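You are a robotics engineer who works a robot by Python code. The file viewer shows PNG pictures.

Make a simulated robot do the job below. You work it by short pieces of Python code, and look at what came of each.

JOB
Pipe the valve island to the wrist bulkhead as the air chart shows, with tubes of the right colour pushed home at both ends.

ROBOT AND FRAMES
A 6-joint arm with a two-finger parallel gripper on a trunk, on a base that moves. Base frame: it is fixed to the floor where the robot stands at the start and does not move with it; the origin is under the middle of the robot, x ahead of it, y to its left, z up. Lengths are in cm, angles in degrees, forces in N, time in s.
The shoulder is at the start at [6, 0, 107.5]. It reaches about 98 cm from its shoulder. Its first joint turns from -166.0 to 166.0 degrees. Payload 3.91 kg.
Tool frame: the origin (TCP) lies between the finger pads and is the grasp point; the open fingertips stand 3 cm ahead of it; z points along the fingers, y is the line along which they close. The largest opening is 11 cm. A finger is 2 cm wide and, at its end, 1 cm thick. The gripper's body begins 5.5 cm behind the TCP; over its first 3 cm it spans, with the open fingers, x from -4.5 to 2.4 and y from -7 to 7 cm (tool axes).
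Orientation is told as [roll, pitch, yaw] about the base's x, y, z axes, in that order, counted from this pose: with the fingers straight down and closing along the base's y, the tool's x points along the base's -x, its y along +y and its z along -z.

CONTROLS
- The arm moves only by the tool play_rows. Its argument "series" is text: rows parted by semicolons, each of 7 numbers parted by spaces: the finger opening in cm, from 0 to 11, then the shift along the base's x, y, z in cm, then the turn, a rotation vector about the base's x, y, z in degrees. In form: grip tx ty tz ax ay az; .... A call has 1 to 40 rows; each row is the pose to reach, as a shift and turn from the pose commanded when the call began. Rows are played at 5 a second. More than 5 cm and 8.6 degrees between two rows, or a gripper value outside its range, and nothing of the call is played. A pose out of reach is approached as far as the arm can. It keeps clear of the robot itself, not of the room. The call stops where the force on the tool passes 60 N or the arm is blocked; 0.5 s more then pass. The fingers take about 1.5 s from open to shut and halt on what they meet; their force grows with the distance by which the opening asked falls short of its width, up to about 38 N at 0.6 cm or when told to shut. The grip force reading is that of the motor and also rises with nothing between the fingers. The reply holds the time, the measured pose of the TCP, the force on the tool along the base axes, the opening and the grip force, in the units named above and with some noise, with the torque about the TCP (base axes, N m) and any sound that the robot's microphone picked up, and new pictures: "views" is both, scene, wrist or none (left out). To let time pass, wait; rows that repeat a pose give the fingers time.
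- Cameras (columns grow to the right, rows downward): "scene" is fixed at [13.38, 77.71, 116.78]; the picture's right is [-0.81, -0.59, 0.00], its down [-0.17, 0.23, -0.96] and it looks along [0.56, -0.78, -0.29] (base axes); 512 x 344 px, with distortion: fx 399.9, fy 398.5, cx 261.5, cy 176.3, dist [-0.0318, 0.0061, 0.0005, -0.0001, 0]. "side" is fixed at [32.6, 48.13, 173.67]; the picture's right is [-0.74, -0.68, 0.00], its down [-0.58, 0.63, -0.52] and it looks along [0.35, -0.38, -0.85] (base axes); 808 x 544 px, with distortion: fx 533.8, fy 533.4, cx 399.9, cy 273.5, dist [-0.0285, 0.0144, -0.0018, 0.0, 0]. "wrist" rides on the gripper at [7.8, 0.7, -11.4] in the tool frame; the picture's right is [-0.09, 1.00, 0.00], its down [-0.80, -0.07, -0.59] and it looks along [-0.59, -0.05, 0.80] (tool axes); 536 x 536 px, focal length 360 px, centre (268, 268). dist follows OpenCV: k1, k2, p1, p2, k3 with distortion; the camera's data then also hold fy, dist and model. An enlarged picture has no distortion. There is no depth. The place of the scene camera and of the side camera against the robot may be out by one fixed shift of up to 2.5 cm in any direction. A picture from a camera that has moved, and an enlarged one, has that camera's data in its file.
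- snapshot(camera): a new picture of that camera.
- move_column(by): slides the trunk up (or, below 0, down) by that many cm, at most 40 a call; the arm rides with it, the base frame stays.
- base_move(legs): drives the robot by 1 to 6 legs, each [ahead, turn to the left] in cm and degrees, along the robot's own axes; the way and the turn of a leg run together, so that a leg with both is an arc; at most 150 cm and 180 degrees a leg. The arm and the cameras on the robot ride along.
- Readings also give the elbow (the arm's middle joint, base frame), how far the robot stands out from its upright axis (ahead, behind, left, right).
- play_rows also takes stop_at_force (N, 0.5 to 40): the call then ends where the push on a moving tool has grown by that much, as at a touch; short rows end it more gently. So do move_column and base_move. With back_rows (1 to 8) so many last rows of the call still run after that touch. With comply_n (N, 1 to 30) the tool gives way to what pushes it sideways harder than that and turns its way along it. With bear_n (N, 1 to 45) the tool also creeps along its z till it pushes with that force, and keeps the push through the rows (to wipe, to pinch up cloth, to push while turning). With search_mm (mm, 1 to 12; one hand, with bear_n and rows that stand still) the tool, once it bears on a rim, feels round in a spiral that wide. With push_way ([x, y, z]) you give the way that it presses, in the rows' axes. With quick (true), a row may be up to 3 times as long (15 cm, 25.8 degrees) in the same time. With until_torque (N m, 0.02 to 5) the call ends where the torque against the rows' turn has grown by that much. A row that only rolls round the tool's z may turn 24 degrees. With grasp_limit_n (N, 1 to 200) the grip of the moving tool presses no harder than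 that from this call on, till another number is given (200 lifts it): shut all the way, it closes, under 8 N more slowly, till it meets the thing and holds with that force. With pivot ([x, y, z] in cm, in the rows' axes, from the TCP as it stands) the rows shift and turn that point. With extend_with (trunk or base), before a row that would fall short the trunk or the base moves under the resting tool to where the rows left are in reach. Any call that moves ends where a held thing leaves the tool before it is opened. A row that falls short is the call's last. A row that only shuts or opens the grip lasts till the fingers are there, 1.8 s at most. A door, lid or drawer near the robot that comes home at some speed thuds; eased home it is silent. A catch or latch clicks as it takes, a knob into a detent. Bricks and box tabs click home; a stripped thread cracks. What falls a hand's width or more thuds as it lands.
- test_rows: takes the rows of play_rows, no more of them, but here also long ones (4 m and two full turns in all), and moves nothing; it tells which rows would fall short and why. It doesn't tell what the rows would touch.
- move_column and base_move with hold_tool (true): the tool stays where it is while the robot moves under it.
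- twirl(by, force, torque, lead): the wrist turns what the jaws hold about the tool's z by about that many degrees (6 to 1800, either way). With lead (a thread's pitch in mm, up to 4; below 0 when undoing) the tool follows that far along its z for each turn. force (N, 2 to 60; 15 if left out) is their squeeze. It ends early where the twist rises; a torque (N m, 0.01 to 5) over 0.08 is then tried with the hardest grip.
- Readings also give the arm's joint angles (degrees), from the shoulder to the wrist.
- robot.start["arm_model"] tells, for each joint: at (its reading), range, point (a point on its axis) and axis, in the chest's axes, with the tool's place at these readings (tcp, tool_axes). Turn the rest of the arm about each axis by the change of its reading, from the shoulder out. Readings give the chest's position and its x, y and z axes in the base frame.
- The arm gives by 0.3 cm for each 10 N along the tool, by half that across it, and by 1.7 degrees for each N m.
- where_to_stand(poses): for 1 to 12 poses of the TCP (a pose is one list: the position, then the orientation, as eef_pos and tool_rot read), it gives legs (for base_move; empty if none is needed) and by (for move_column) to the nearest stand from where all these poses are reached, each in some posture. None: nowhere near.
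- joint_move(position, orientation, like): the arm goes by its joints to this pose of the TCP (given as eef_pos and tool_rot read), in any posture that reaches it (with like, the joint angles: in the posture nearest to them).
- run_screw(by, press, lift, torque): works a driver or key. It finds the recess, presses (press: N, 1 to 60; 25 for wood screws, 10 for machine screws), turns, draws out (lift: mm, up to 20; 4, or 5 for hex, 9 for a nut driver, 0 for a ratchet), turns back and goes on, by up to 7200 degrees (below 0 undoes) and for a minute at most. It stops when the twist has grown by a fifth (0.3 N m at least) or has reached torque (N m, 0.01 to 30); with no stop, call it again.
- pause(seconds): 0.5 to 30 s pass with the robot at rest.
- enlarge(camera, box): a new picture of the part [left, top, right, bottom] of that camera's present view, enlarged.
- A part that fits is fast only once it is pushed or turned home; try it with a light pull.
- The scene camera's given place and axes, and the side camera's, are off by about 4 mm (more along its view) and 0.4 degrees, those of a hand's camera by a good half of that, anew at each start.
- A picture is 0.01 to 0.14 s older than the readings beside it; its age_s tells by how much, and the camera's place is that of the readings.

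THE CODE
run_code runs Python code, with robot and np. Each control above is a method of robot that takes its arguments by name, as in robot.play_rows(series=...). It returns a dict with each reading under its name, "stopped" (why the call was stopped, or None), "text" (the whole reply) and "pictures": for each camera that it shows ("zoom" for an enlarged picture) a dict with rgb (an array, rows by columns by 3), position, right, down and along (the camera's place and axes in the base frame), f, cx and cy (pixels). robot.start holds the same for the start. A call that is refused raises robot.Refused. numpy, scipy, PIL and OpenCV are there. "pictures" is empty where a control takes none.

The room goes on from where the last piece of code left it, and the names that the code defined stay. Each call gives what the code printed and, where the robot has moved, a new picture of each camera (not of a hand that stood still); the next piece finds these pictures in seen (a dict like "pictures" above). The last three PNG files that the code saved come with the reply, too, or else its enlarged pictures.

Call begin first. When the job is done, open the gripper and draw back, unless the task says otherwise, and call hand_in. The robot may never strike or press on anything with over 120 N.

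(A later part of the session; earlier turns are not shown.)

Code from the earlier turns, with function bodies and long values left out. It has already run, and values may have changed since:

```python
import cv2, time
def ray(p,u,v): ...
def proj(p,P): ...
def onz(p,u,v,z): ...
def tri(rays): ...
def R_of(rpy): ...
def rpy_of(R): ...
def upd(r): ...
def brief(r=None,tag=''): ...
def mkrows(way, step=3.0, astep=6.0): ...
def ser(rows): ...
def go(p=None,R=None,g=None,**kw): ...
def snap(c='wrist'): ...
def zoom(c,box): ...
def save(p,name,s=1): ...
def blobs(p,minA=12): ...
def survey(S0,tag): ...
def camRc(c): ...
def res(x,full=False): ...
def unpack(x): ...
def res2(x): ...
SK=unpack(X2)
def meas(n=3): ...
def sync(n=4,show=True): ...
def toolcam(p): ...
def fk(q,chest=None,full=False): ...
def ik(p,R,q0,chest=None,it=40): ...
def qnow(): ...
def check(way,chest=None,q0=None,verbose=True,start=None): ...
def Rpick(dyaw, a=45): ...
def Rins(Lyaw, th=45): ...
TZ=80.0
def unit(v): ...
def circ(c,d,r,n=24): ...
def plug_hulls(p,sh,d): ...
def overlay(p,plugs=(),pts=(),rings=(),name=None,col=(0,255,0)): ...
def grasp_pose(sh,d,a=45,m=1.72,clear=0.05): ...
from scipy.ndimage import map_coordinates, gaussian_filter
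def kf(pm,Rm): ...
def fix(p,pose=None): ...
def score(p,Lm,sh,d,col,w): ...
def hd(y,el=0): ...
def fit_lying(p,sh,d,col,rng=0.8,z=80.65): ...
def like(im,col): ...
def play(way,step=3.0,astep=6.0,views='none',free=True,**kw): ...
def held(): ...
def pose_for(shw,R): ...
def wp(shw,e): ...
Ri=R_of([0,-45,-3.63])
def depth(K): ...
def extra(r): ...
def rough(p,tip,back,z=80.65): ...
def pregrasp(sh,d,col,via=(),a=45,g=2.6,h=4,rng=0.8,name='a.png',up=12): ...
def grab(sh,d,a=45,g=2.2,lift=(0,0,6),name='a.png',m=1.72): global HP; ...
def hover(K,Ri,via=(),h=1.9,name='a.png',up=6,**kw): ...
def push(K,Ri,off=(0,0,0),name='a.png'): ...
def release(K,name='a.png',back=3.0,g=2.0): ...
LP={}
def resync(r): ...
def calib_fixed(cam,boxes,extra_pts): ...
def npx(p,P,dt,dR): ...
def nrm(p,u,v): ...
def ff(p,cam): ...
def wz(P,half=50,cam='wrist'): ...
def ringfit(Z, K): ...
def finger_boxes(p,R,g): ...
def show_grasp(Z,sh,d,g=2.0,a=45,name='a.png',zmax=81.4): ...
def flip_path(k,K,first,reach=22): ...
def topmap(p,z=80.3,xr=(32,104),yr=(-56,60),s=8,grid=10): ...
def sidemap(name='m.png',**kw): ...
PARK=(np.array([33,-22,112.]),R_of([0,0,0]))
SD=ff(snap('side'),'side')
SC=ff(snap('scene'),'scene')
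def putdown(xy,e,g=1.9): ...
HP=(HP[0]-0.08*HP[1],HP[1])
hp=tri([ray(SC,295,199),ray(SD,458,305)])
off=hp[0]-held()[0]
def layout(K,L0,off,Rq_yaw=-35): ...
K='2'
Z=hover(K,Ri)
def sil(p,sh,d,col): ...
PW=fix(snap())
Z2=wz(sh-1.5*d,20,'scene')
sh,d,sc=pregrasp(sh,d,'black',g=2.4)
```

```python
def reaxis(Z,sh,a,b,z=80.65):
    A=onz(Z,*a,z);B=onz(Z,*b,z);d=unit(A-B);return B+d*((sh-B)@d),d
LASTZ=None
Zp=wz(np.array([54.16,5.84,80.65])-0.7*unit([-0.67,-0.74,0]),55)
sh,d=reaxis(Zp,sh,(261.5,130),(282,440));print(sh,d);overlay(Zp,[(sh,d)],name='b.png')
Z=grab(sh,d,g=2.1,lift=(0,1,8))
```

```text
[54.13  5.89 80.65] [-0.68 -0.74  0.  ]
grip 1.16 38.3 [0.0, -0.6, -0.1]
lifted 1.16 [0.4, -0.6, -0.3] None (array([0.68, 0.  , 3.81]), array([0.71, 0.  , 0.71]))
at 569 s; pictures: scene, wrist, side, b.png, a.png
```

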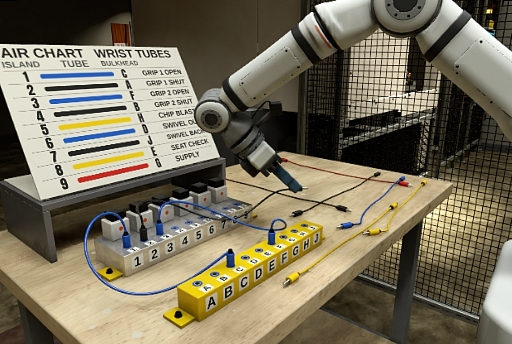

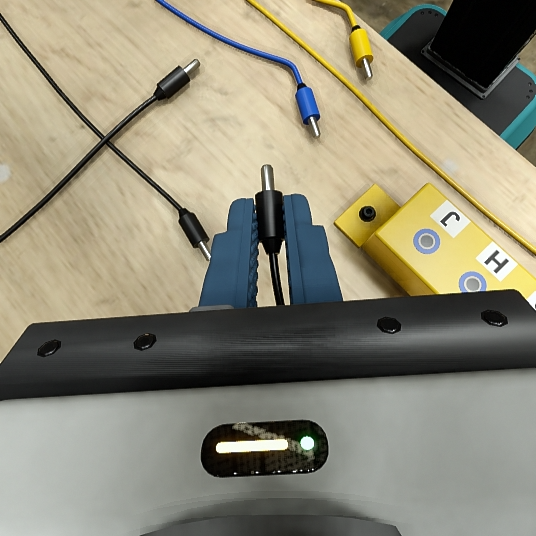

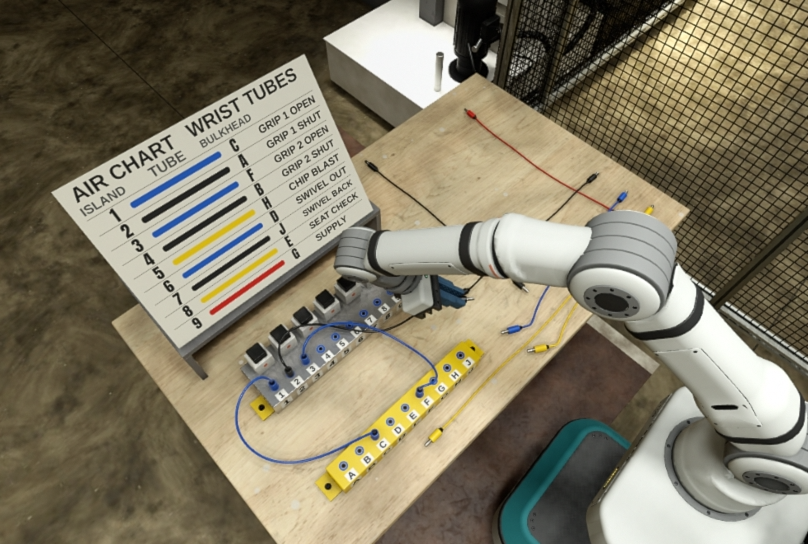

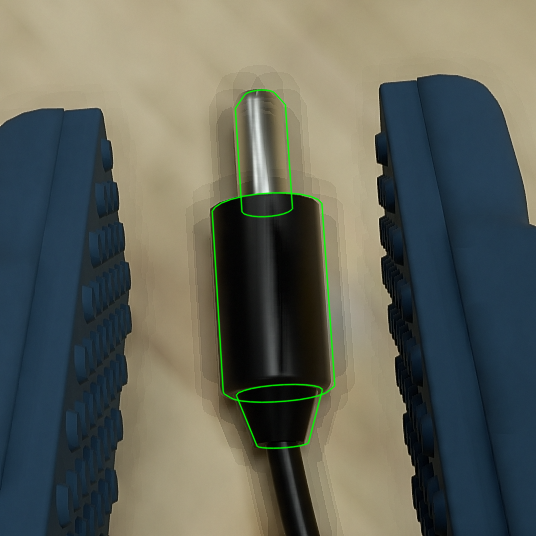

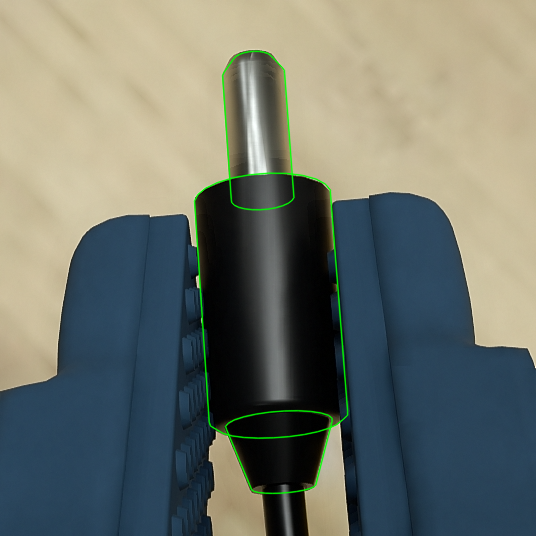

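```python
K='A';s=SK['2'];Rq=R_of([0,-35,35])
up=[wp([55,12,100],[0,15,40]),wp([58,24,111],[0,-15,35]),wp([63,s[1]+1,118],Rq)]
dn=[wp([63,s[1]+14,113],Rq),wp([61,s[1]+24,102],R_of([0,-45,35])),wp([55,s[1]+23,95],R_of([0,-45,35])),wp([52,50,92],R_of([0,-45,25])),wp(SK[K]+[0.5,1.5,6.5],Ri)]
if check(up+dn+[wp(SK[K],Ri)])[0]:
    r=play(up,step=2.0,stop_at_force=6);brief();save(snap('scene'),'b.png',1.3)
    if not r['stopped']: r=play(dn,step=2.0,stop_at_force=6);brief()
    if not r['stopped']: Z=hover(K,Ri);print(ringfit(Z,K))
```

```text
OK  err 0.000 margin [107.  74.  38.  88.  19.  48.] maxstep 7 qend [-57.  33. 109. -76.  39. 124.]
 t 587.5 p [61.64, 36.82, 121.55] rot [0.2, -35.1, 34.7] F [0.8, -0.5, -1.1] T [0.0, 0.03, -0.02] g 1.16 37.7 J [-33.2, 21.2, 0.0, 67.0, 1.3, 56.7, -2.0]   []
 t 610.1 p [48.97, 42.92, 93.69] rot [0.0, -44.8, -3.7] F [-0.1, 0.3, -0.5] T [0.0, 0.01, 0.03] g 1.16 38.1 J [-57.0, 28.8, 0.0, 104.3, -65.5, 42.4, 109.7]   []
OK  err 0.000 margin [107.  83.  38.  86.  73.  47.] maxstep 3 qend [-57.  35. 109. -78.  39. 125.]
 t 613.0 p [48.4, 41.31, 89.13] rot [0.1, -44.9, -3.4] F [-0.7, -1.2, -1.5] T [-0.01, -0.01, -0.02] g 1.16 38.0 J [-56.4, 31.4, 0.0, 108.8, -73.5, 39.5, 119.7]   []
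(np.float32(0.9992294), np.float64(-0.0405769144943552), np.float64(-0.0405769144943552))
at 613 s; pictures: scene, wrist, side, b.png, a.png
```

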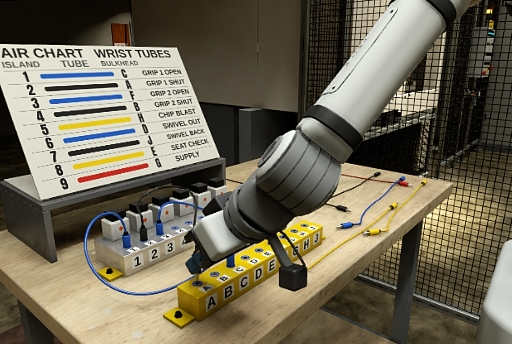

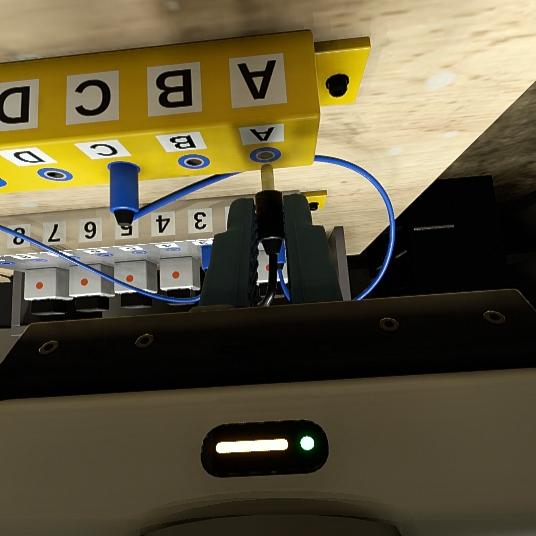

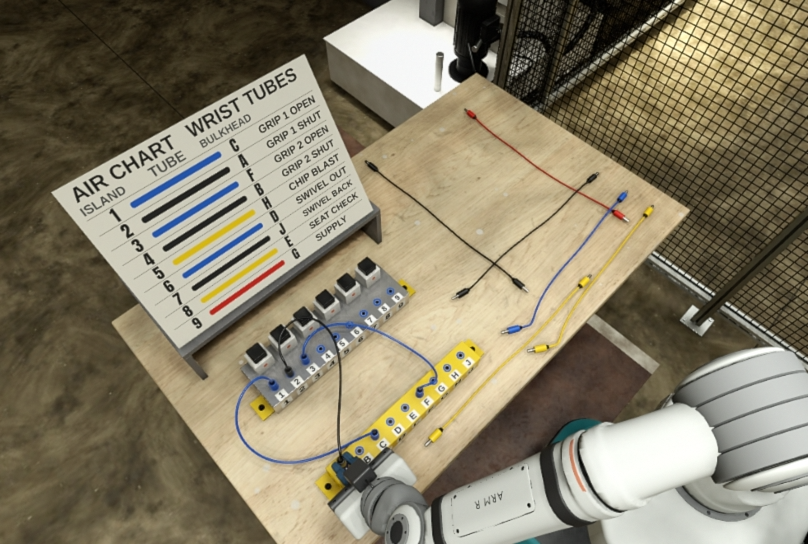

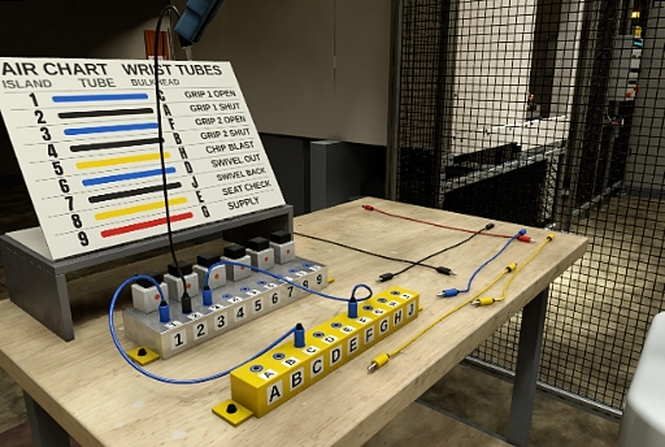

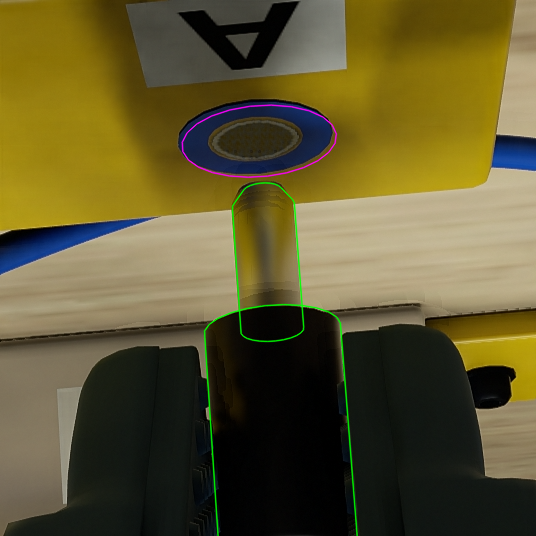

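```python
if push(K,Ri,off=Ri[:,1]*-0.04):
    release(K,'b.png')
    way=[([40,15,110],R_of([0,0,0]),None),(*PARK,None)]
    if check(way)[0]: play(way)
    save(wz([60,32,88],60,'scene'),'c.png',1.5)
```

```text
0.80 [0.01 0.02 1.07] [0.7, 0.1, 3.9] None []
 0.20 [0.01 0.01 0.66] [0.6, -0.7, 7.3] None []
 -0.30 [0.13 0.03 0.17] [1.0, -0.4, 9.8] None []
 -0.70 [ 0.05  0.   -0.01] [0.3, -1.5, 14.8] None ['heard: snap']
 -1.00 [ 0.05 -0.01 -0.01] [0.4, -0.5, 20.5] None []
 0.27 [ 0.17 -0.02 -0.04] [-0.3, 0.8, -7.5] None []
 -0.71 [-0.01 -0.02 -0.07] [-1.1, -2.7, 13.3] None []
 -0.06 [ 0.01 -0.03 -0.07] [0.2, -0.6, 1.5] None []
snap True moved in pull -0.03
 t 630.4 p [44.97, 41.49, 102.74] rot [0.1, -45.1, -3.6] F [0.3, -0.3, -0.9] T [-0.01, 0.02, 0.0] g 2.04 0.0 J [-60.1, 18.0, 0.0, 105.4, -56.7, 49.3, 99.7]   []
OK  err 0.000 margin [104.  70.  28. 107.  38.  72.] maxstep 6 qend [ 39.  -8. 112.  -0.  77. -39.]
at 636 s; pictures: scene, wrist, side, a.png, b.png, c.png
```

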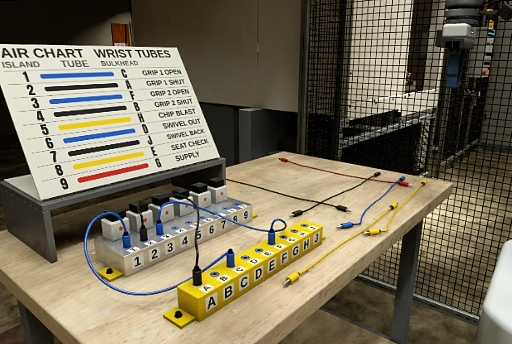

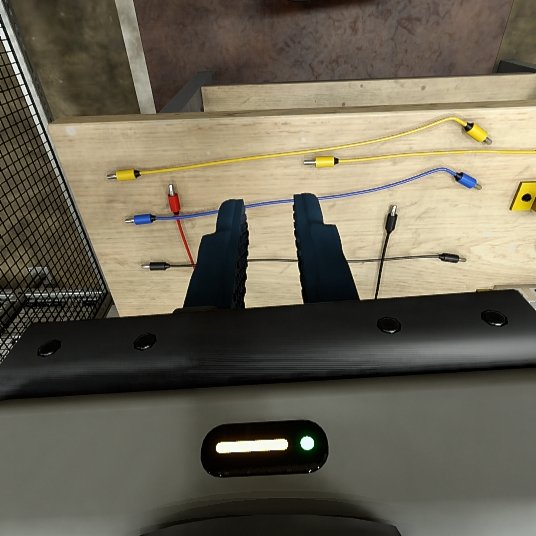

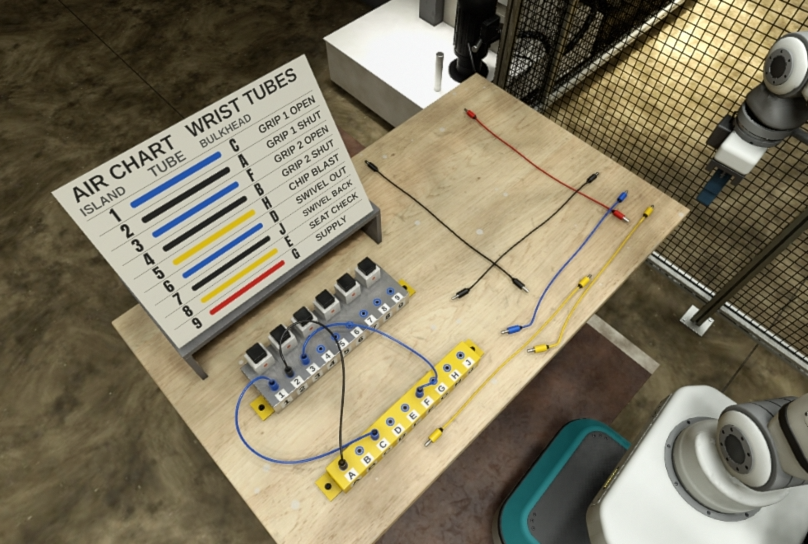

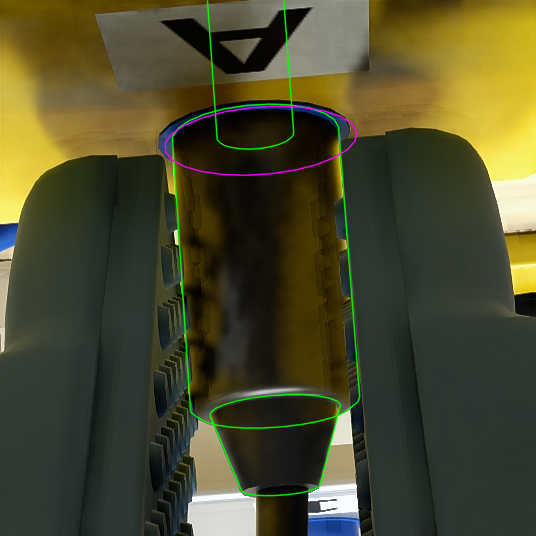

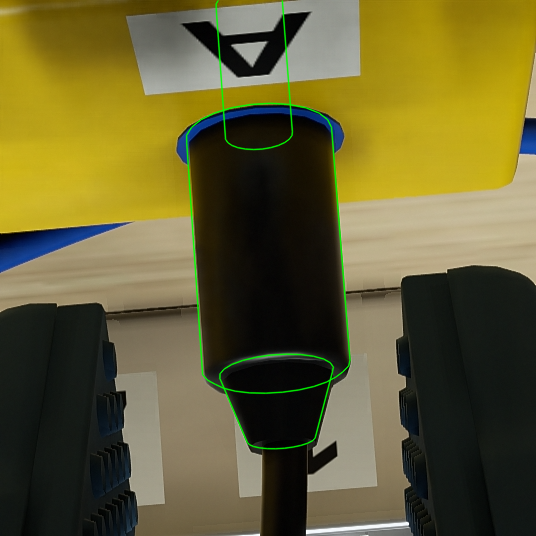

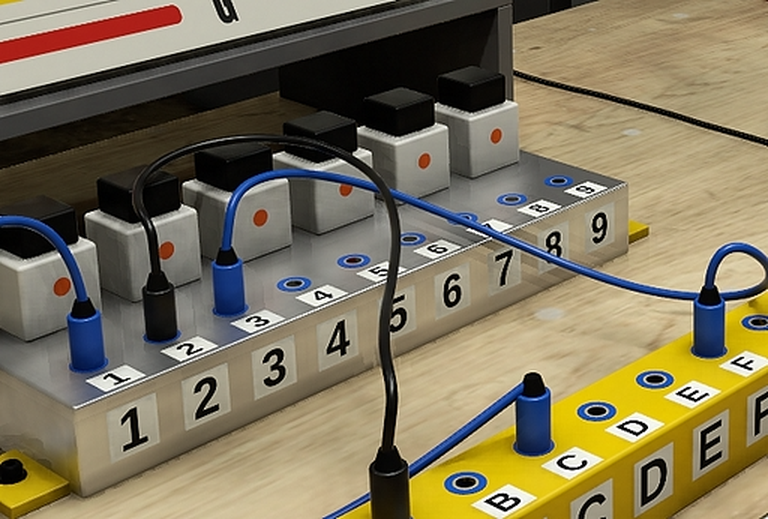

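```python
ZS=wz([60,28,88],75,'side');save(ZS,'a.png')
ZC=wz([60,27,88],60,'scene');save(ZC,'b.png',1.5)
```

```text
at 636 s; pictures: a.png, b.png
```

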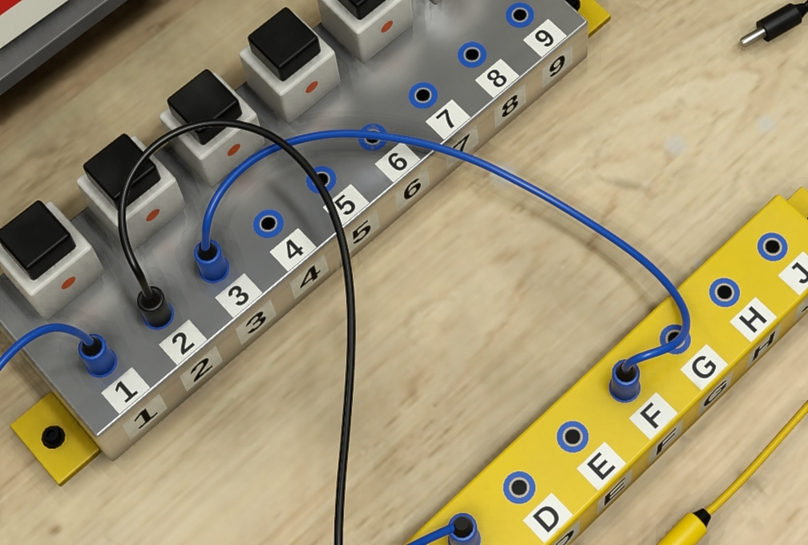

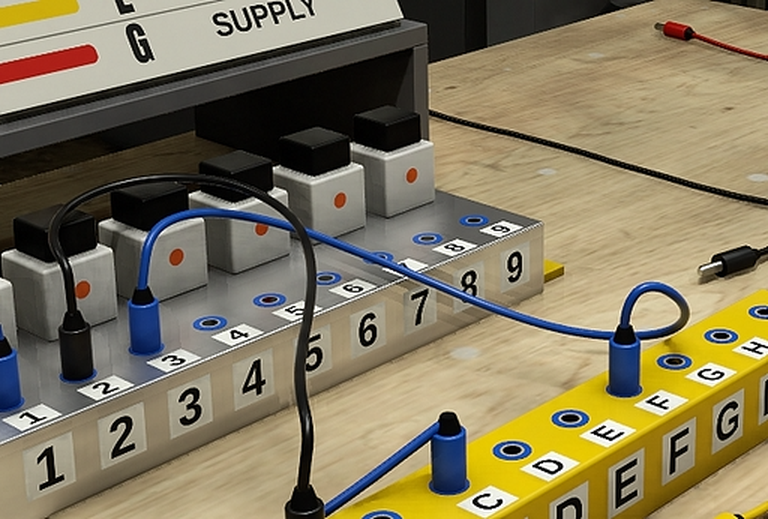

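```python
def stereo(ZS,ps,ZC,pc,s=1.5):
    pc=np.array(pc,float)/s;t=np.linspace(0,len(pc)-1,400);Q=np.stack([np.interp(t,np.arange(len(pc)),pc[:,i]) for i in (0,1)],1)
    rs=[ray(ZC,*q) for q in Q]
    for u in ps:
        a=ray(ZS,*u);c=[tri([a,b]) for b in rs];e=np.array([x[1][0] for x in c])
        ii=[i for i in range(1,399) if e[i]<=e[i-1] and e[i]<=e[i+1] and e[i]<0.25]
        print(u,[c[i][0].round(1).tolist() for i in ii])
print('blue3');stereo(ZS,[(215,200),(260,155),(330,134),(400,138),(470,158),(560,205),(640,258),(680,300),(683,340),(650,354)],ZC,[(143,285),(150,235),(175,216),(215,212),(270,220),(320,238),(400,270),(470,298),(540,322),(600,335),(650,335),(680,327),(686,310),(670,291),(648,287),(630,297),(625,325)])
print('black2');stereo(ZS,[(122,215),(150,155),(220,123),(290,150),(335,220),(351,320),(343,450),(339,540)],ZC,[(72,310),(56,240),(75,203),(130,182),(200,178),(260,196),(300,230),(311,290),(300,370),(307,430),(305,480)])
print({k:SK[k].round(1).tolist() for k in SK})
```

```text
blue3
(215, 200) [[68.8, 31.7, 88.9]]
(260, 155) [[69.0, 28.7, 88.6]]
(330, 134) [[67.9, 25.3, 87.3]]
(400, 138) [[65.9, 22.6, 85.5]]
(470, 158) [[63.1, 20.6, 84.0]]
(560, 205) [[58.4, 19.1, 82.9]]
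(640, 258) [[53.5, 18.6, 83.3]]
(680, 300) [[50.3, 19.4, 84.7], [49.9, 20.0, 86.5]]
(683, 340) [[48.6, 21.3, 86.5], [48.5, 21.5, 86.9]]
(650, 354) [[49.4, 22.7, 85.9], [48.9, 23.4, 88.4]]
black2
(122, 215) [[71.4, 35.1, 88.8]]
(150, 155) [[72.4, 32.4, 89.7]]
(220, 123) [[71.1, 29.1, 89.9]]
(290, 150) [[67.7, 27.8, 89.7]]
(335, 220) [[63.7, 28.7, 89.3]]
(351, 320) [[60.0, 31.4, 88.4], [60.4, 31.2, 87.1], [61.9, 30.3, 82.7]]
(343, 450) [[55.0, 36.4, 91.7], [56.0, 35.9, 88.2], [56.3, 35.7, 87.1]]
(339, 540) [[52.0, 39.3, 93.4], [52.8, 38.9, 90.2], [53.1, 38.8, 89.2]]
{'A': [50.7, 41.2, 84.0], 'B': [50.5, 37.8, 84.0], 'C': [50.2, 34.4, 84.0], 'D': [50.0, 31.0, 84.0], 'E': [49.8, 27.6, 84.0], 'F': [49.6, 24.2, 84.0], 'G': [49.4, 20.8, 84.0], 'H': [49.2, 17.4, 84.0], 'J': [48.9, 14.0, 84.0], '1': [68.7, 40.1, 84.0], '2': [68.5, 36.7, 84.0], '3': [68.3, 33.3, 84.0], '4': [68.1, 29.9, 84.0], '5': [67.8, 26.5, 84.0], '6': [67.6, 23.0, 84.0], '7': [67.4, 19.6, 84.0], '8': [67.2, 16.2, 84.0], '9': [67.0, 12.8, 84.0]}
at 636 s; pictures: none, as the robot has not moved
```

```python
for n,(s_,d_) in [('k3far',LP['k3far']),('rfar',(np.array([89.2,-38.5,80.65]),unit([1,-0.1,0])))]:
    pg,Rg=grasp_pose(s_,d_)
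    for bx in [0,7]:
      for ch in [87.5,97.5,107.5]:
        C=np.array([bx,-0.06,ch])
        for q7 in (170,-170):
            q,e=ik(pg,Rg,[10,55,60,0,30,q7],C);q2,e2=ik(pg+[0,0,9],Rg,q,C);print(n,bx,ch,q.round(),q2.round(),round(e,3))
```

```text
k3far 0 87.5 [  7.  57.  53.   5.  26. 173.] [  7.  54.  45.   4.  37. 175.] 0.0
k3far 0 87.5 [   7.   57.   53.    5.   26. -187.] [   7.   54.   45.    4.   37. -185.] 0.0
k3far 0 97.5 [  7.  63.  56.   8.  16. 170.] [  7.  57.  53.   6.  24. 173.] 0.0
k3far 0 97.5 [   7.   63.   56.    8.   16. -190.] [   7.   57.   53.    6.   24. -187.] 0.0
k3far 0 107.5 [  7.  73.  53.  14.  10. 164.] [  7.  64.  55.   9.  15. 169.] 0.0
k3far 0 107.5 [   7.   73.   53.   14.   10. -196.] [   7.   64.   55.    9.   15. -191.] 0.0
k3far 7 87.5 [  8.  45.  76.  11.  15. 166.] [  8.  40.  70.   7.  25. 171.] 0.0
k3far 7 87.5 [   8.   45.   76.   11.   15. -194.] [   8.   40.   70.    7.   25. -189.] 0.0
k3far 7 97.5 [  8.  53.  78.  33.   5. 144.] [  8.  46.  76.  12.  13. 165.] 0.0
k3far 7 97.5 [   8.   53.   78.   33.    5. -216.] [   8.   46.   76.   12.   13. -195.] 0.0
k3far 7 107.5 [  8.  63.  76. -41.  -4. 218.] [   8.   54.   78. -141.   -5.  318.] 0.0
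k3far 7 107.5 [   8.   63.   76.  -41.   -4. -142.] [   8.   54.   78. -141.   -5.  -42.] 0.0
rfar 0 87.5 [ 29.  66.  34.  26.  40. 143.] [ 29.  72.   7.  19.  59. 153.] 0.0
rfar 0 87.5 [  29.   66.   34.   26.   40. -217.] [  29.   72.    7.   19.   59. -207.] 0.0
rfar 0 97.5 [ 29.  72.  38.  33.  32. 134.] [ 29.  67.  35.  27.  39. 142.] 0.0
rfar 0 97.5 [  29.   72.   38.   33.   32. -226.] [  29.   67.   35.   27.   39. -218.] 0.0
rfar 0 107.5 [ 29.  82.  34.  38.  27. 128.] [ 29.  72.  38.  33.  31. 134.] 0.0
rfar 0 107.5 [  29.   82.   34.   38.   27. -232.] [  29.   72.   38.   33.   31. -226.] 0.0
rfar 7 87.5 [ 32.  52.  62.  39.  30. 125.] [ 32.  48.  55.  30.  39. 136.] 0.0
rfar 7 87.5 [  32.   52.   62.   39.   30. -235.] [  32.   48.   55.   30.   39. -224.] 0.0
rfar 7 97.5 [ 32.  59.  64.  53.  23. 110.] [ 32.  53.  63.  40.  29. 124.] 0.0
rfar 7 97.5 [  32.   59.   64.   53.   23. -250.] [  32.   53.   63.   40.   29. -236.] 0.0
rfar 7 107.5 [32. 69. 62. 68. 20. 94.] [ 32.  60.  64.  54.  23. 108.] 0.0
rfar 7 107.5 [  32.   69.   62.   68.   20. -266.] [  32.   60.   64.   54.   23. -252.] 0.0
at 636 s; pictures: none, as the robot has not moved
```

```python
r=robot.move_column(by=10);resync(r);brief()
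sh,d=LP['k3far'];sh=sh+[-0.2,0,0]
via=[([50,-15,108],R_of([0,0,-80]),2.6),([65,-12,100],R_of([0,15,-160]),2.6),([82,-11,95],R_of([0,45,-170]),2.6)]
sh,d,sc=pregrasp(sh,d,'black',via=via,up=7,rng=1.2)
```

```text
t 637.3 p [33.09, -21.93, 121.96] rot [-0.1, -0.2, -0.2] F [-1.1, 0.9, 0.2] T [-0.02, -0.02, 0.01] g 2.04 0.1 J [39.2, -8.6, 0.0, 112.3, 0.1, 76.1, -39.0]   []
OK  err 0.000 margin [125.  46.  34.  96.  39.   4.] maxstep 15 qend [  7.  72.  54.  15.   9. 163.]
fit [94.56 -9.33 80.65] [ 1.   -0.08  0.  ] score 0.51 moved [-0.01  0.3   0.  ]
at 645 s; pictures: scene, wrist, side, a.png
```

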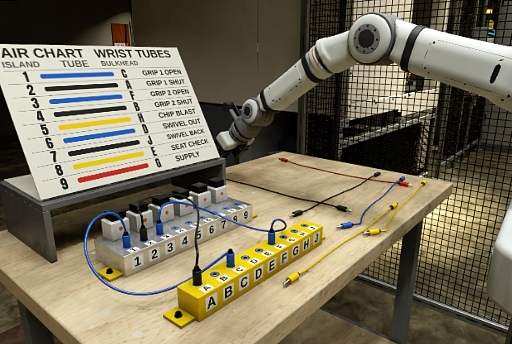

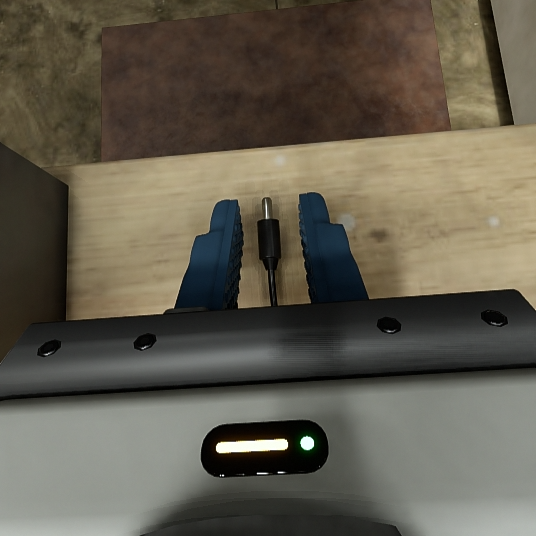

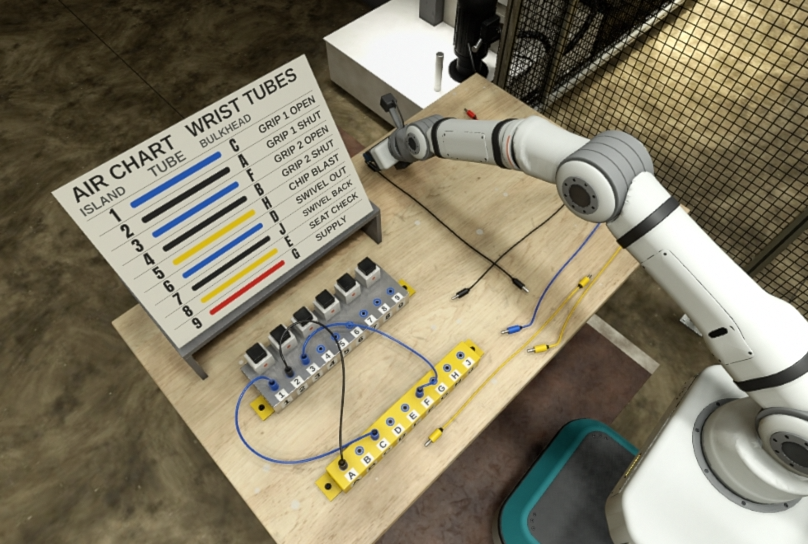

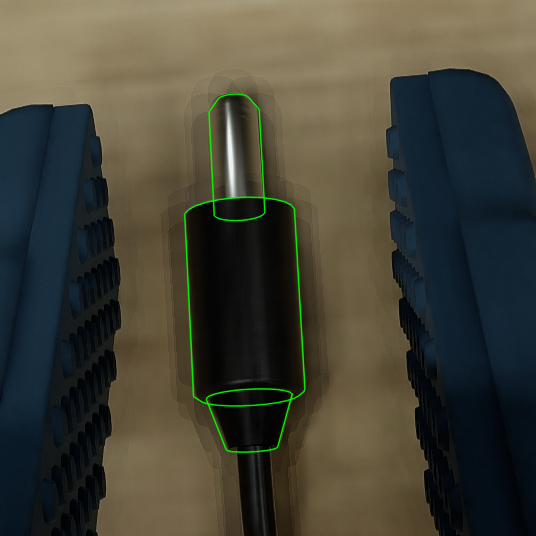

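```python
Z=grab(sh,d,lift=(-2,0,7))
Rq=R_of([0,-45,-35])
way=[wp([85,-11,96],[0,45,-168]),wp([70,-12,110],[0,25,-150]),wp([56,-10,123],[0,0,-110]),wp([52,-4,122],[0,-30,-60]),wp([47,1,120],Rq)]
if check(way)[0]: play(way,step=1.5);robot.pause(seconds=4);brief()
```

```text
grip 1.16 38.5 [-0.7, 0.1, 0.4]
lifted 1.16 [-0.6, -0.1, -1.2] None (array([0.68, 0.  , 3.81]), array([0.71, 0.  , 0.71]))
BAD err 0.000 margin [143.  56.  21. 104.  28.   2.] maxstep 20 qend [-21. -15. 126. -48.  52.  81.]
at 652 s; pictures: scene, wrist, side, a.png
```

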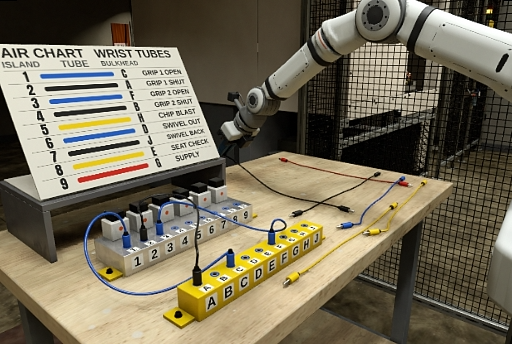

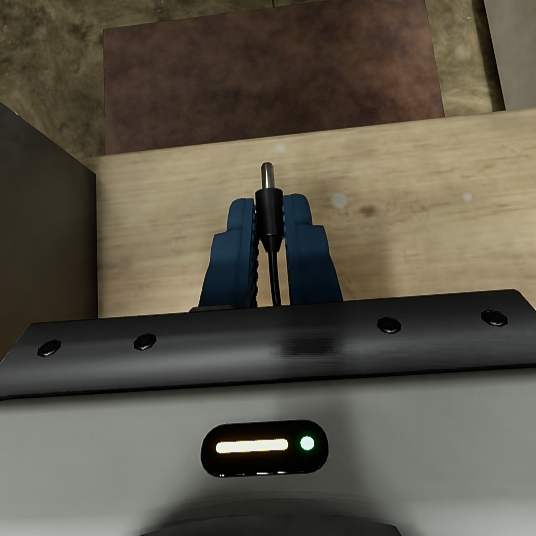

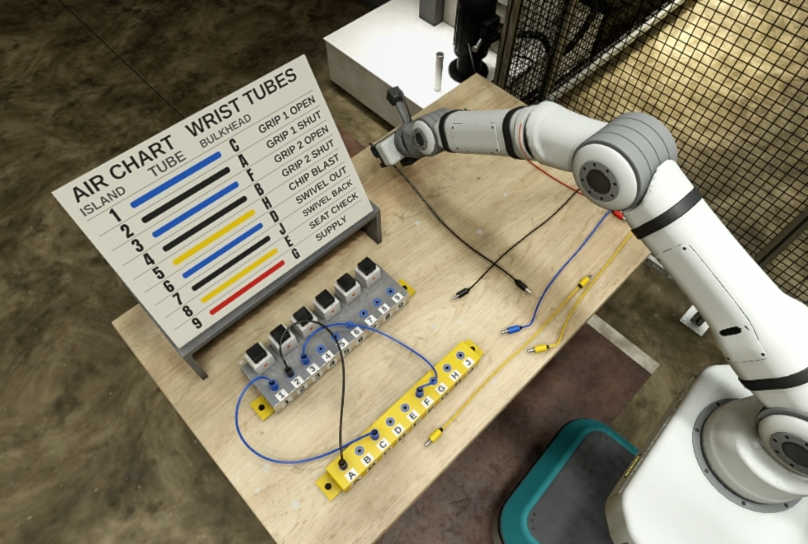

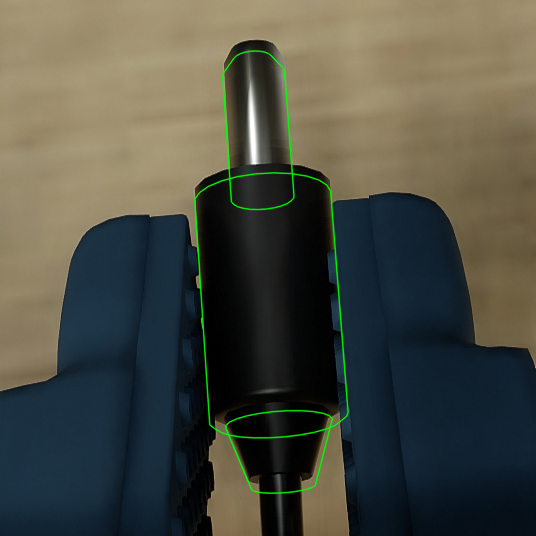

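```python
HP=(HP[0]+0.09*HP[1],HP[1])
way=[wp([88,-10,92],[0,38,-170]),wp([70,-12,110],[0,22,-145]),wp([56,-10,123],[0,0,-110]),wp([52,-4,122],[0,-30,-60]),wp([47,1,120],Rq)]
if check(way)[0]: play(way,step=1.5,astep=4);robot.pause(seconds=4);brief()
```

```text
BAD err 0.000 margin [143.  56.  22. 116.  28.   2.] maxstep 13 qend [-21. -15. 125. -48.  52.  81.]
at 652 s; pictures: none, as the robot has not moved
```

```python
print(qnow())
q=qnow()
for p_,R_,g_ in mkrows(way[:1],2,4): q,e=ik(p_,R_,q);print(q.round(1))
play(way,step=1.5,astep=4);robot.pause(seconds=4);brief()
```

```text
[  6.6  61.9  63.9   8.6   9.4 170.1]
[  7.4  60.1  65.4  19.4  11.7 156.7]
[  8.3  58.5  66.7  25.8  14.5 147.7]
[  9.1  56.9  67.6  29.3  17.5 141.5]
[ 10.   55.5  68.4  31.3  20.8 136.9]
[ 10.8  54.2  68.9  32.3  24.2 133.4]
 t 664.6 p [45.1, 2.28, 123.24] rot [0.4, -44.8, -35.2] F [-1.0, 0.1, 0.2] T [0.0, 0.01, -0.01] g 1.16 38.0 J [-21.1, -15.4, 0.0, 125.5, -47.7, 52.0, 80.7]   []
at 669 s; pictures: scene, wrist, side
```

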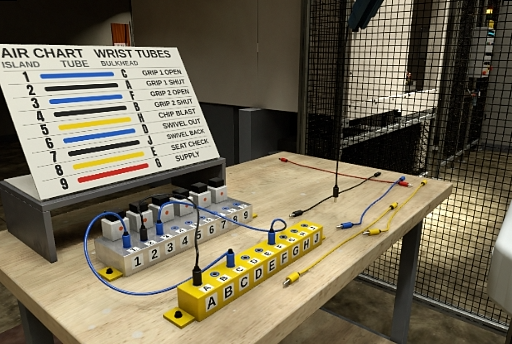

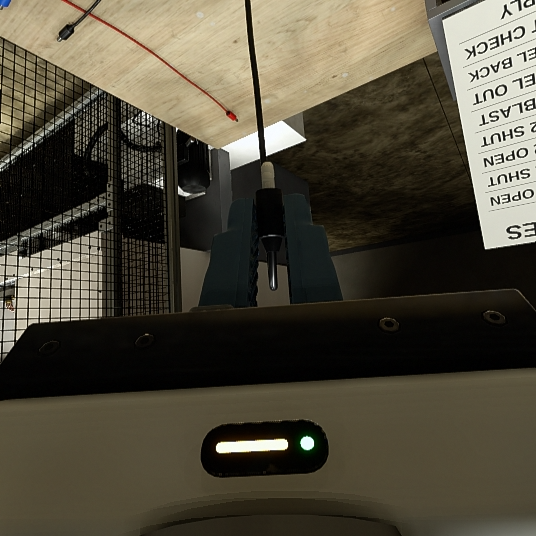

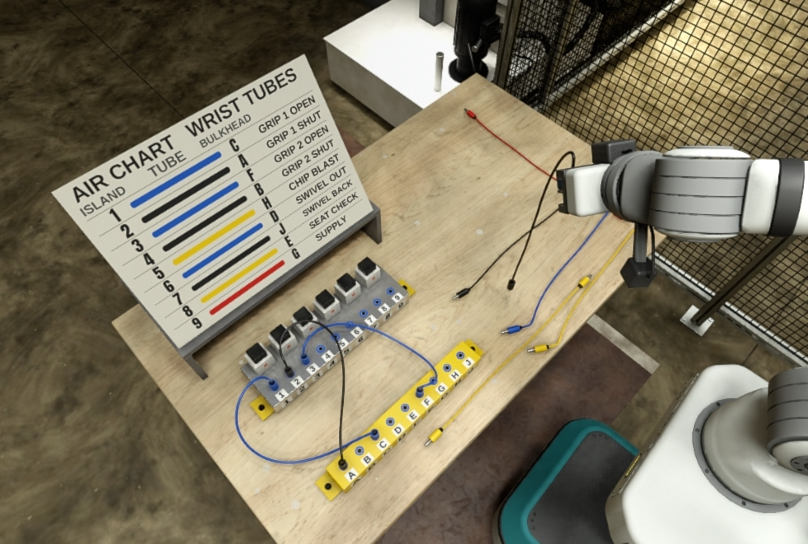

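```python
hp=tri([ray(SC,336,191),ray(SD,512,285)]);off=hp[0]-held()[0];print(hp,off)
assert abs(off[0])<7 and -9<off[1]<0 and -40<off[2]<-30
def layout(K,L0,off,Rq_yaw=-35,end=(-1,0,9),Rend=None):
    Rend=Ri if Rend is None else Rend;ye=rpy_of(Rend)[2]
    zt=TZ+2.5-off[2];s=SK[K];p0=np.array([L0[0]-off[0],L0[1]-off[1],zt+0.3])
    way=[wp(p0,[0,-45,Rq_yaw])]
    assert check(way)[0];play(way,step=1.0);robot.pause(seconds=1.5)
    e=s+np.array(end);way=[]
    for t,hz in [(0.27,0.9),(0.56,0.68),(0.8,0.35),(1,0)]:
        q=p0+(e-p0)*t;q[2]=e[2]+(p0[2]-e[2])*hz;way.append(wp(q,[0,-45,Rq_yaw+(ye-Rq_yaw)*t]))
    assert check(way+[wp(SK[K],Rend)])[0];play(way,step=1.5);brief()
def lower_in(K,Ri,side=(-1,0),h=1.9,name='a.png'):
    r=go(pose_for(SK[K]+[side[0],side[1],h],Ri),Ri,step=0.7,stop_at_force=4)
    if r['stopped']: brief();raise Exception('stopped')
    r=go(pose_for(SK[K]+[0,0,h],Ri),step=0.3,stop_at_force=4);brief()
    Z=wz(SK[K]+[0,0,1.3],55);overlay(Z,[held()],rings=[SK[K]],name=name);print('ring',np.round(ringfit(Z,K),2));return Z
K='4'
layout(K,(50.5,-3),off)
Z=lower_in(K,Ri)
```

```text
(array([50.31, -2.4 , 86.35]), [0.05226831387205757, 0.052268313872075936]) [  3.33  -3.4  -33.65]
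OK  err 0.000 margin [143.  69.  17. 112.  63.  86.] maxstep 3 qend [-20. -14. 130. -52.  47.  86.]
OK  err 0.000 margin [129.  70.  17.  60.  68.  38.] maxstep 4 qend [ -34.   48.  100. -104.   27.  134.]
 t 678.3 p [64.86, 29.96, 96.21] rot [-0.4, -45.1, -3.3] F [0.6, 0.5, 0.0] T [-0.01, 0.03, 0.04] g 1.16 37.9 J [-35.0, 37.7, 0.0, 102.6, -86.7, 26.4, 115.5]   []
 t 683.1 p [65.69, 29.94, 89.14] rot [-0.4, -45.1, -3.3] F [0.6, 0.7, 0.1] T [-0.02, 0.0, 0.0] g 1.16 37.9 J [-34.4, 45.9, 0.0, 100.9, -100.3, 26.5, 130.1]   []
ring [ 0.17 -0.04  0.  ]
at 684 s; pictures: scene, wrist, side, a.png
```

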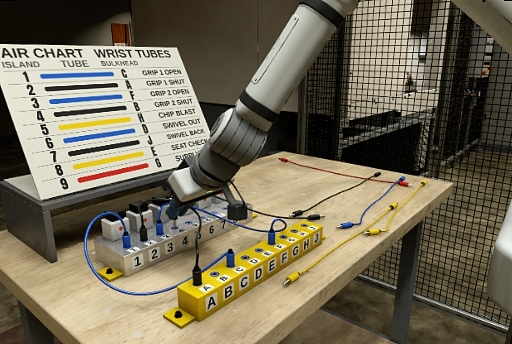

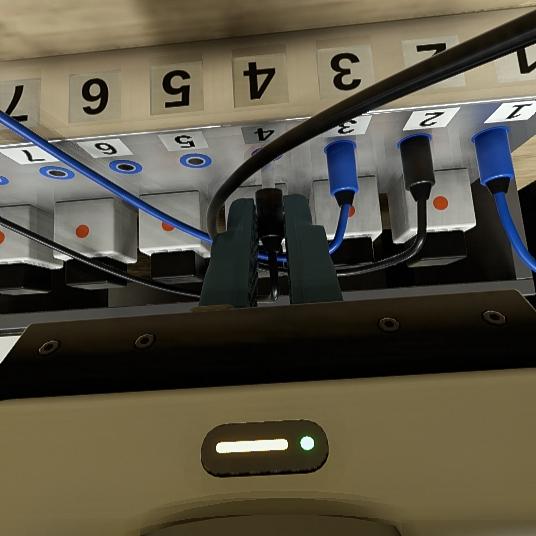

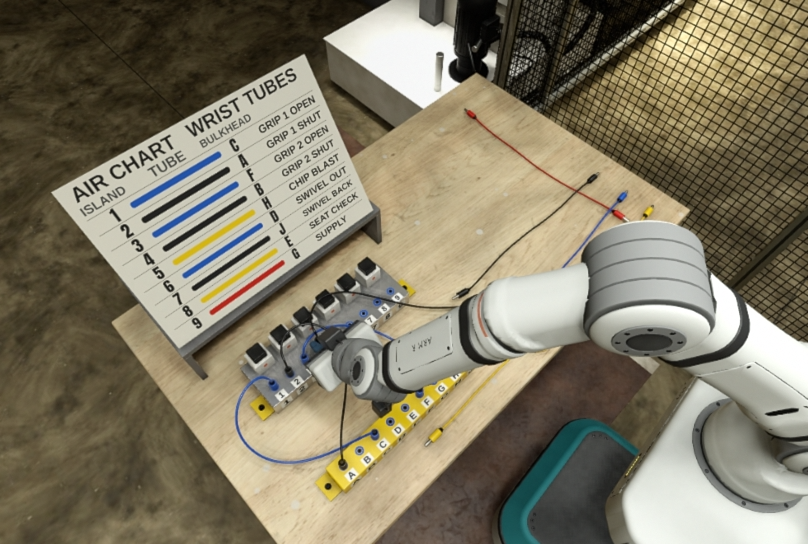

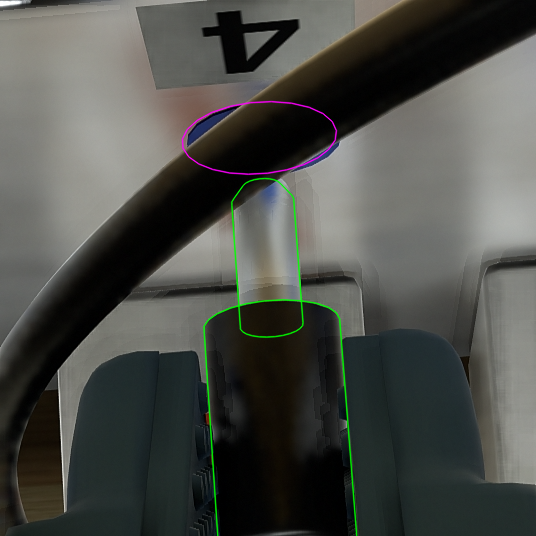

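```python
if push(K,Ri,off=Ri[:,1]*0.02):
    release(K,'b.png')
    way=[([58,14,106],R_of([0,0,0]),6),([56,2,102],R_of([0,0,0]),11)]
    if check(way)[0]: play(way)
```

```text
0.80 [ 0.03 -0.07  0.87] [-0.3, -0.5, 3.5] None []
 0.20 [-0.03  0.05  0.56] [-0.6, -0.7, 5.9] None []
 -0.30 [-0.02  0.08  0.37] [-0.7, -1.5, 12.6] None []
 -0.70 [ 0.09 -0.01 -0.06] [1.3, 0.6, 11.4] None ['heard: snap']
 -1.00 [ 0.09  0.   -0.06] [-0.8, -0.2, 18.2] None []
 0.22 [ 0.09 -0.02 -0.04] [0.7, 1.0, -6.7] None []
 -0.76 [0.06 0.02 0.09] [-0.5, 0.4, 12.3] None []
 -0.11 [0.07 0.03 0.09] [0.2, 1.1, 1.1] None []
snap True moved in pull 0.03
 t 703.0 p [62.33, 30.37, 102.77] rot [-0.2, -45.3, -3.3] F [0.3, -0.4, 0.6] T [0.02, 0.01, 0.0] g 1.96 0.0 J [-36.8, 29.5, 0.0, 104.9, -74.8, 28.5, 103.6]   []
OK  err 0.000 margin [127.  88.  40.  89.  56.  68.] maxstep 12 qend [ -2.  23. 107.  -0.  51.   2.]
at 706 s; pictures: scene, wrist, side, a.png, b.png
```

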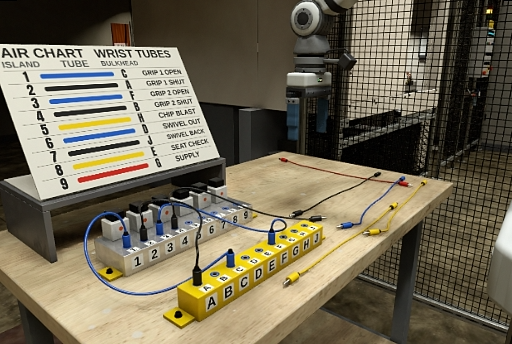

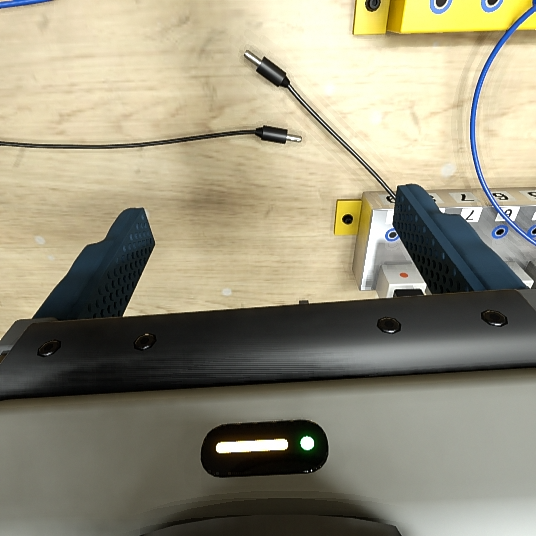

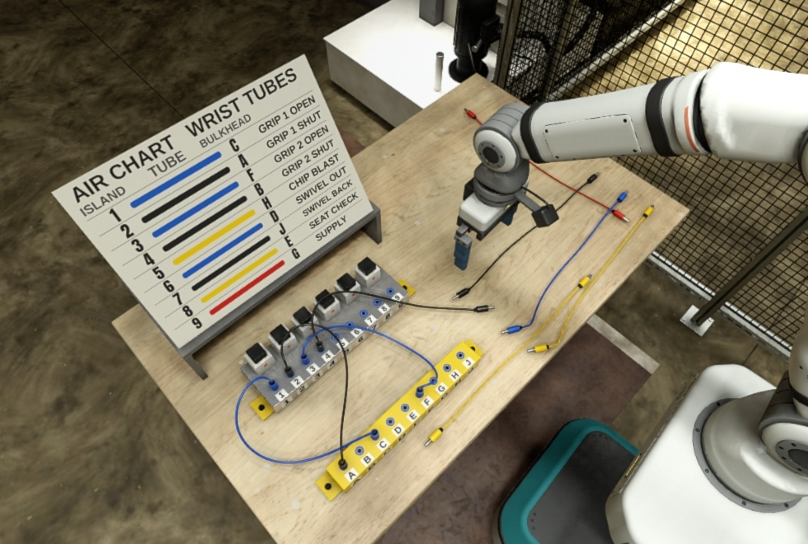

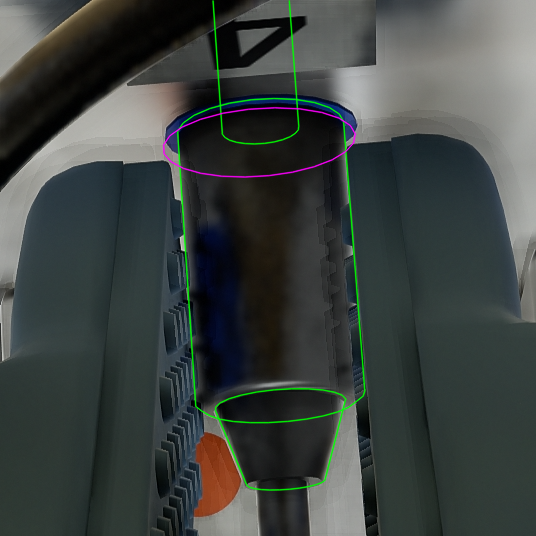

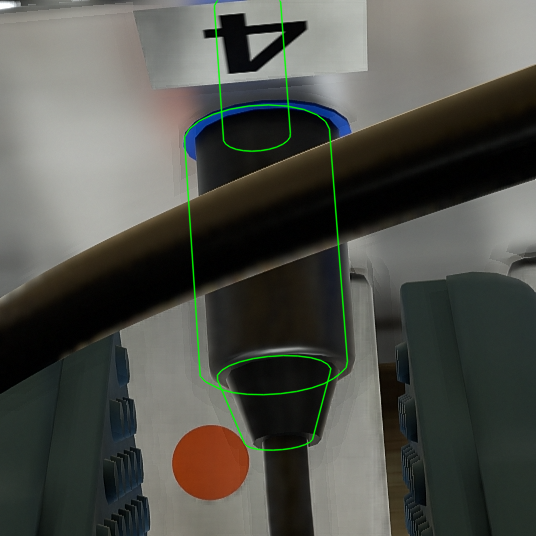

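```python
def like(im,col):
    im=gaussian_filter(im.astype(np.float32),(0.8,0.8,0))+4;r,g,b=im[...,0],im[...,1],im[...,2];sg=lambda x:1/(1+np.exp(-np.clip(x,-30,30)))
    if col=='blue': return sg((b/g-1.15)/0.05)*sg((b-30)/5)
    if col=='yellow': return sg((0.48-b/r)/0.04)*sg((g/r-0.62)/0.03)*sg((r-70)/8)
    if col=='red': return sg((r/g-1.65)/0.1)*sg((r-35)/5)
    if col=='black': return sg((95-g)/12)*sg((16-(r-b))/4)*sg((14-(b-r))/4)
def pregrasp(sh,d,col,via=(),a=45,g=2.6,h=4,rng=0.8,name='a.png',up=12):
    global ZP
    pg,Rg=grasp_pose(sh,d,a)
    way=list(via)+[(pg+[0,0,up],Rg,g),(pg+[0,0,h],Rg,g)]
    ok,_=check(way+[(pg,Rg,None)])
    if not ok: raise Exception('path')
    r=play(way)
    if r['stopped']: raise Exception('stopped')
    ZP=wz(sh-0.7*d,55);s2,d2,sc=fit_lying(ZP,sh,d,col,rng);print('fit',s2,d2,'score %.2f'%sc,'moved',s2-sh)
    overlay(ZP,[(s2,d2)],name=name);return s2,d2,sc
PW=fix(snap());sh,d=rough(PW,(245,52),(288,85));print(sh,d)
Z2=wz(sh-1.5*d,20,'scene');overlay(Z2,[(sh,d)],name='b.png')
sh,d,sc=pregrasp(sh,d,'black',g=2.4)
```

```text
[52.    1.7  80.65] [-0.64 -0.77  0.  ]
OK  err 0.000 margin [149.  61.  40. 139.  31. 148.] maxstep 2 qend [-15.  57.  90. -25.  74. -19.]
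fit [51.97  1.58 80.65] [-0.64 -0.77  0.  ] score 0.31 moved [-0.03 -0.12  0.  ]
at 709 s; pictures: scene, wrist, side, b.png, a.png
```

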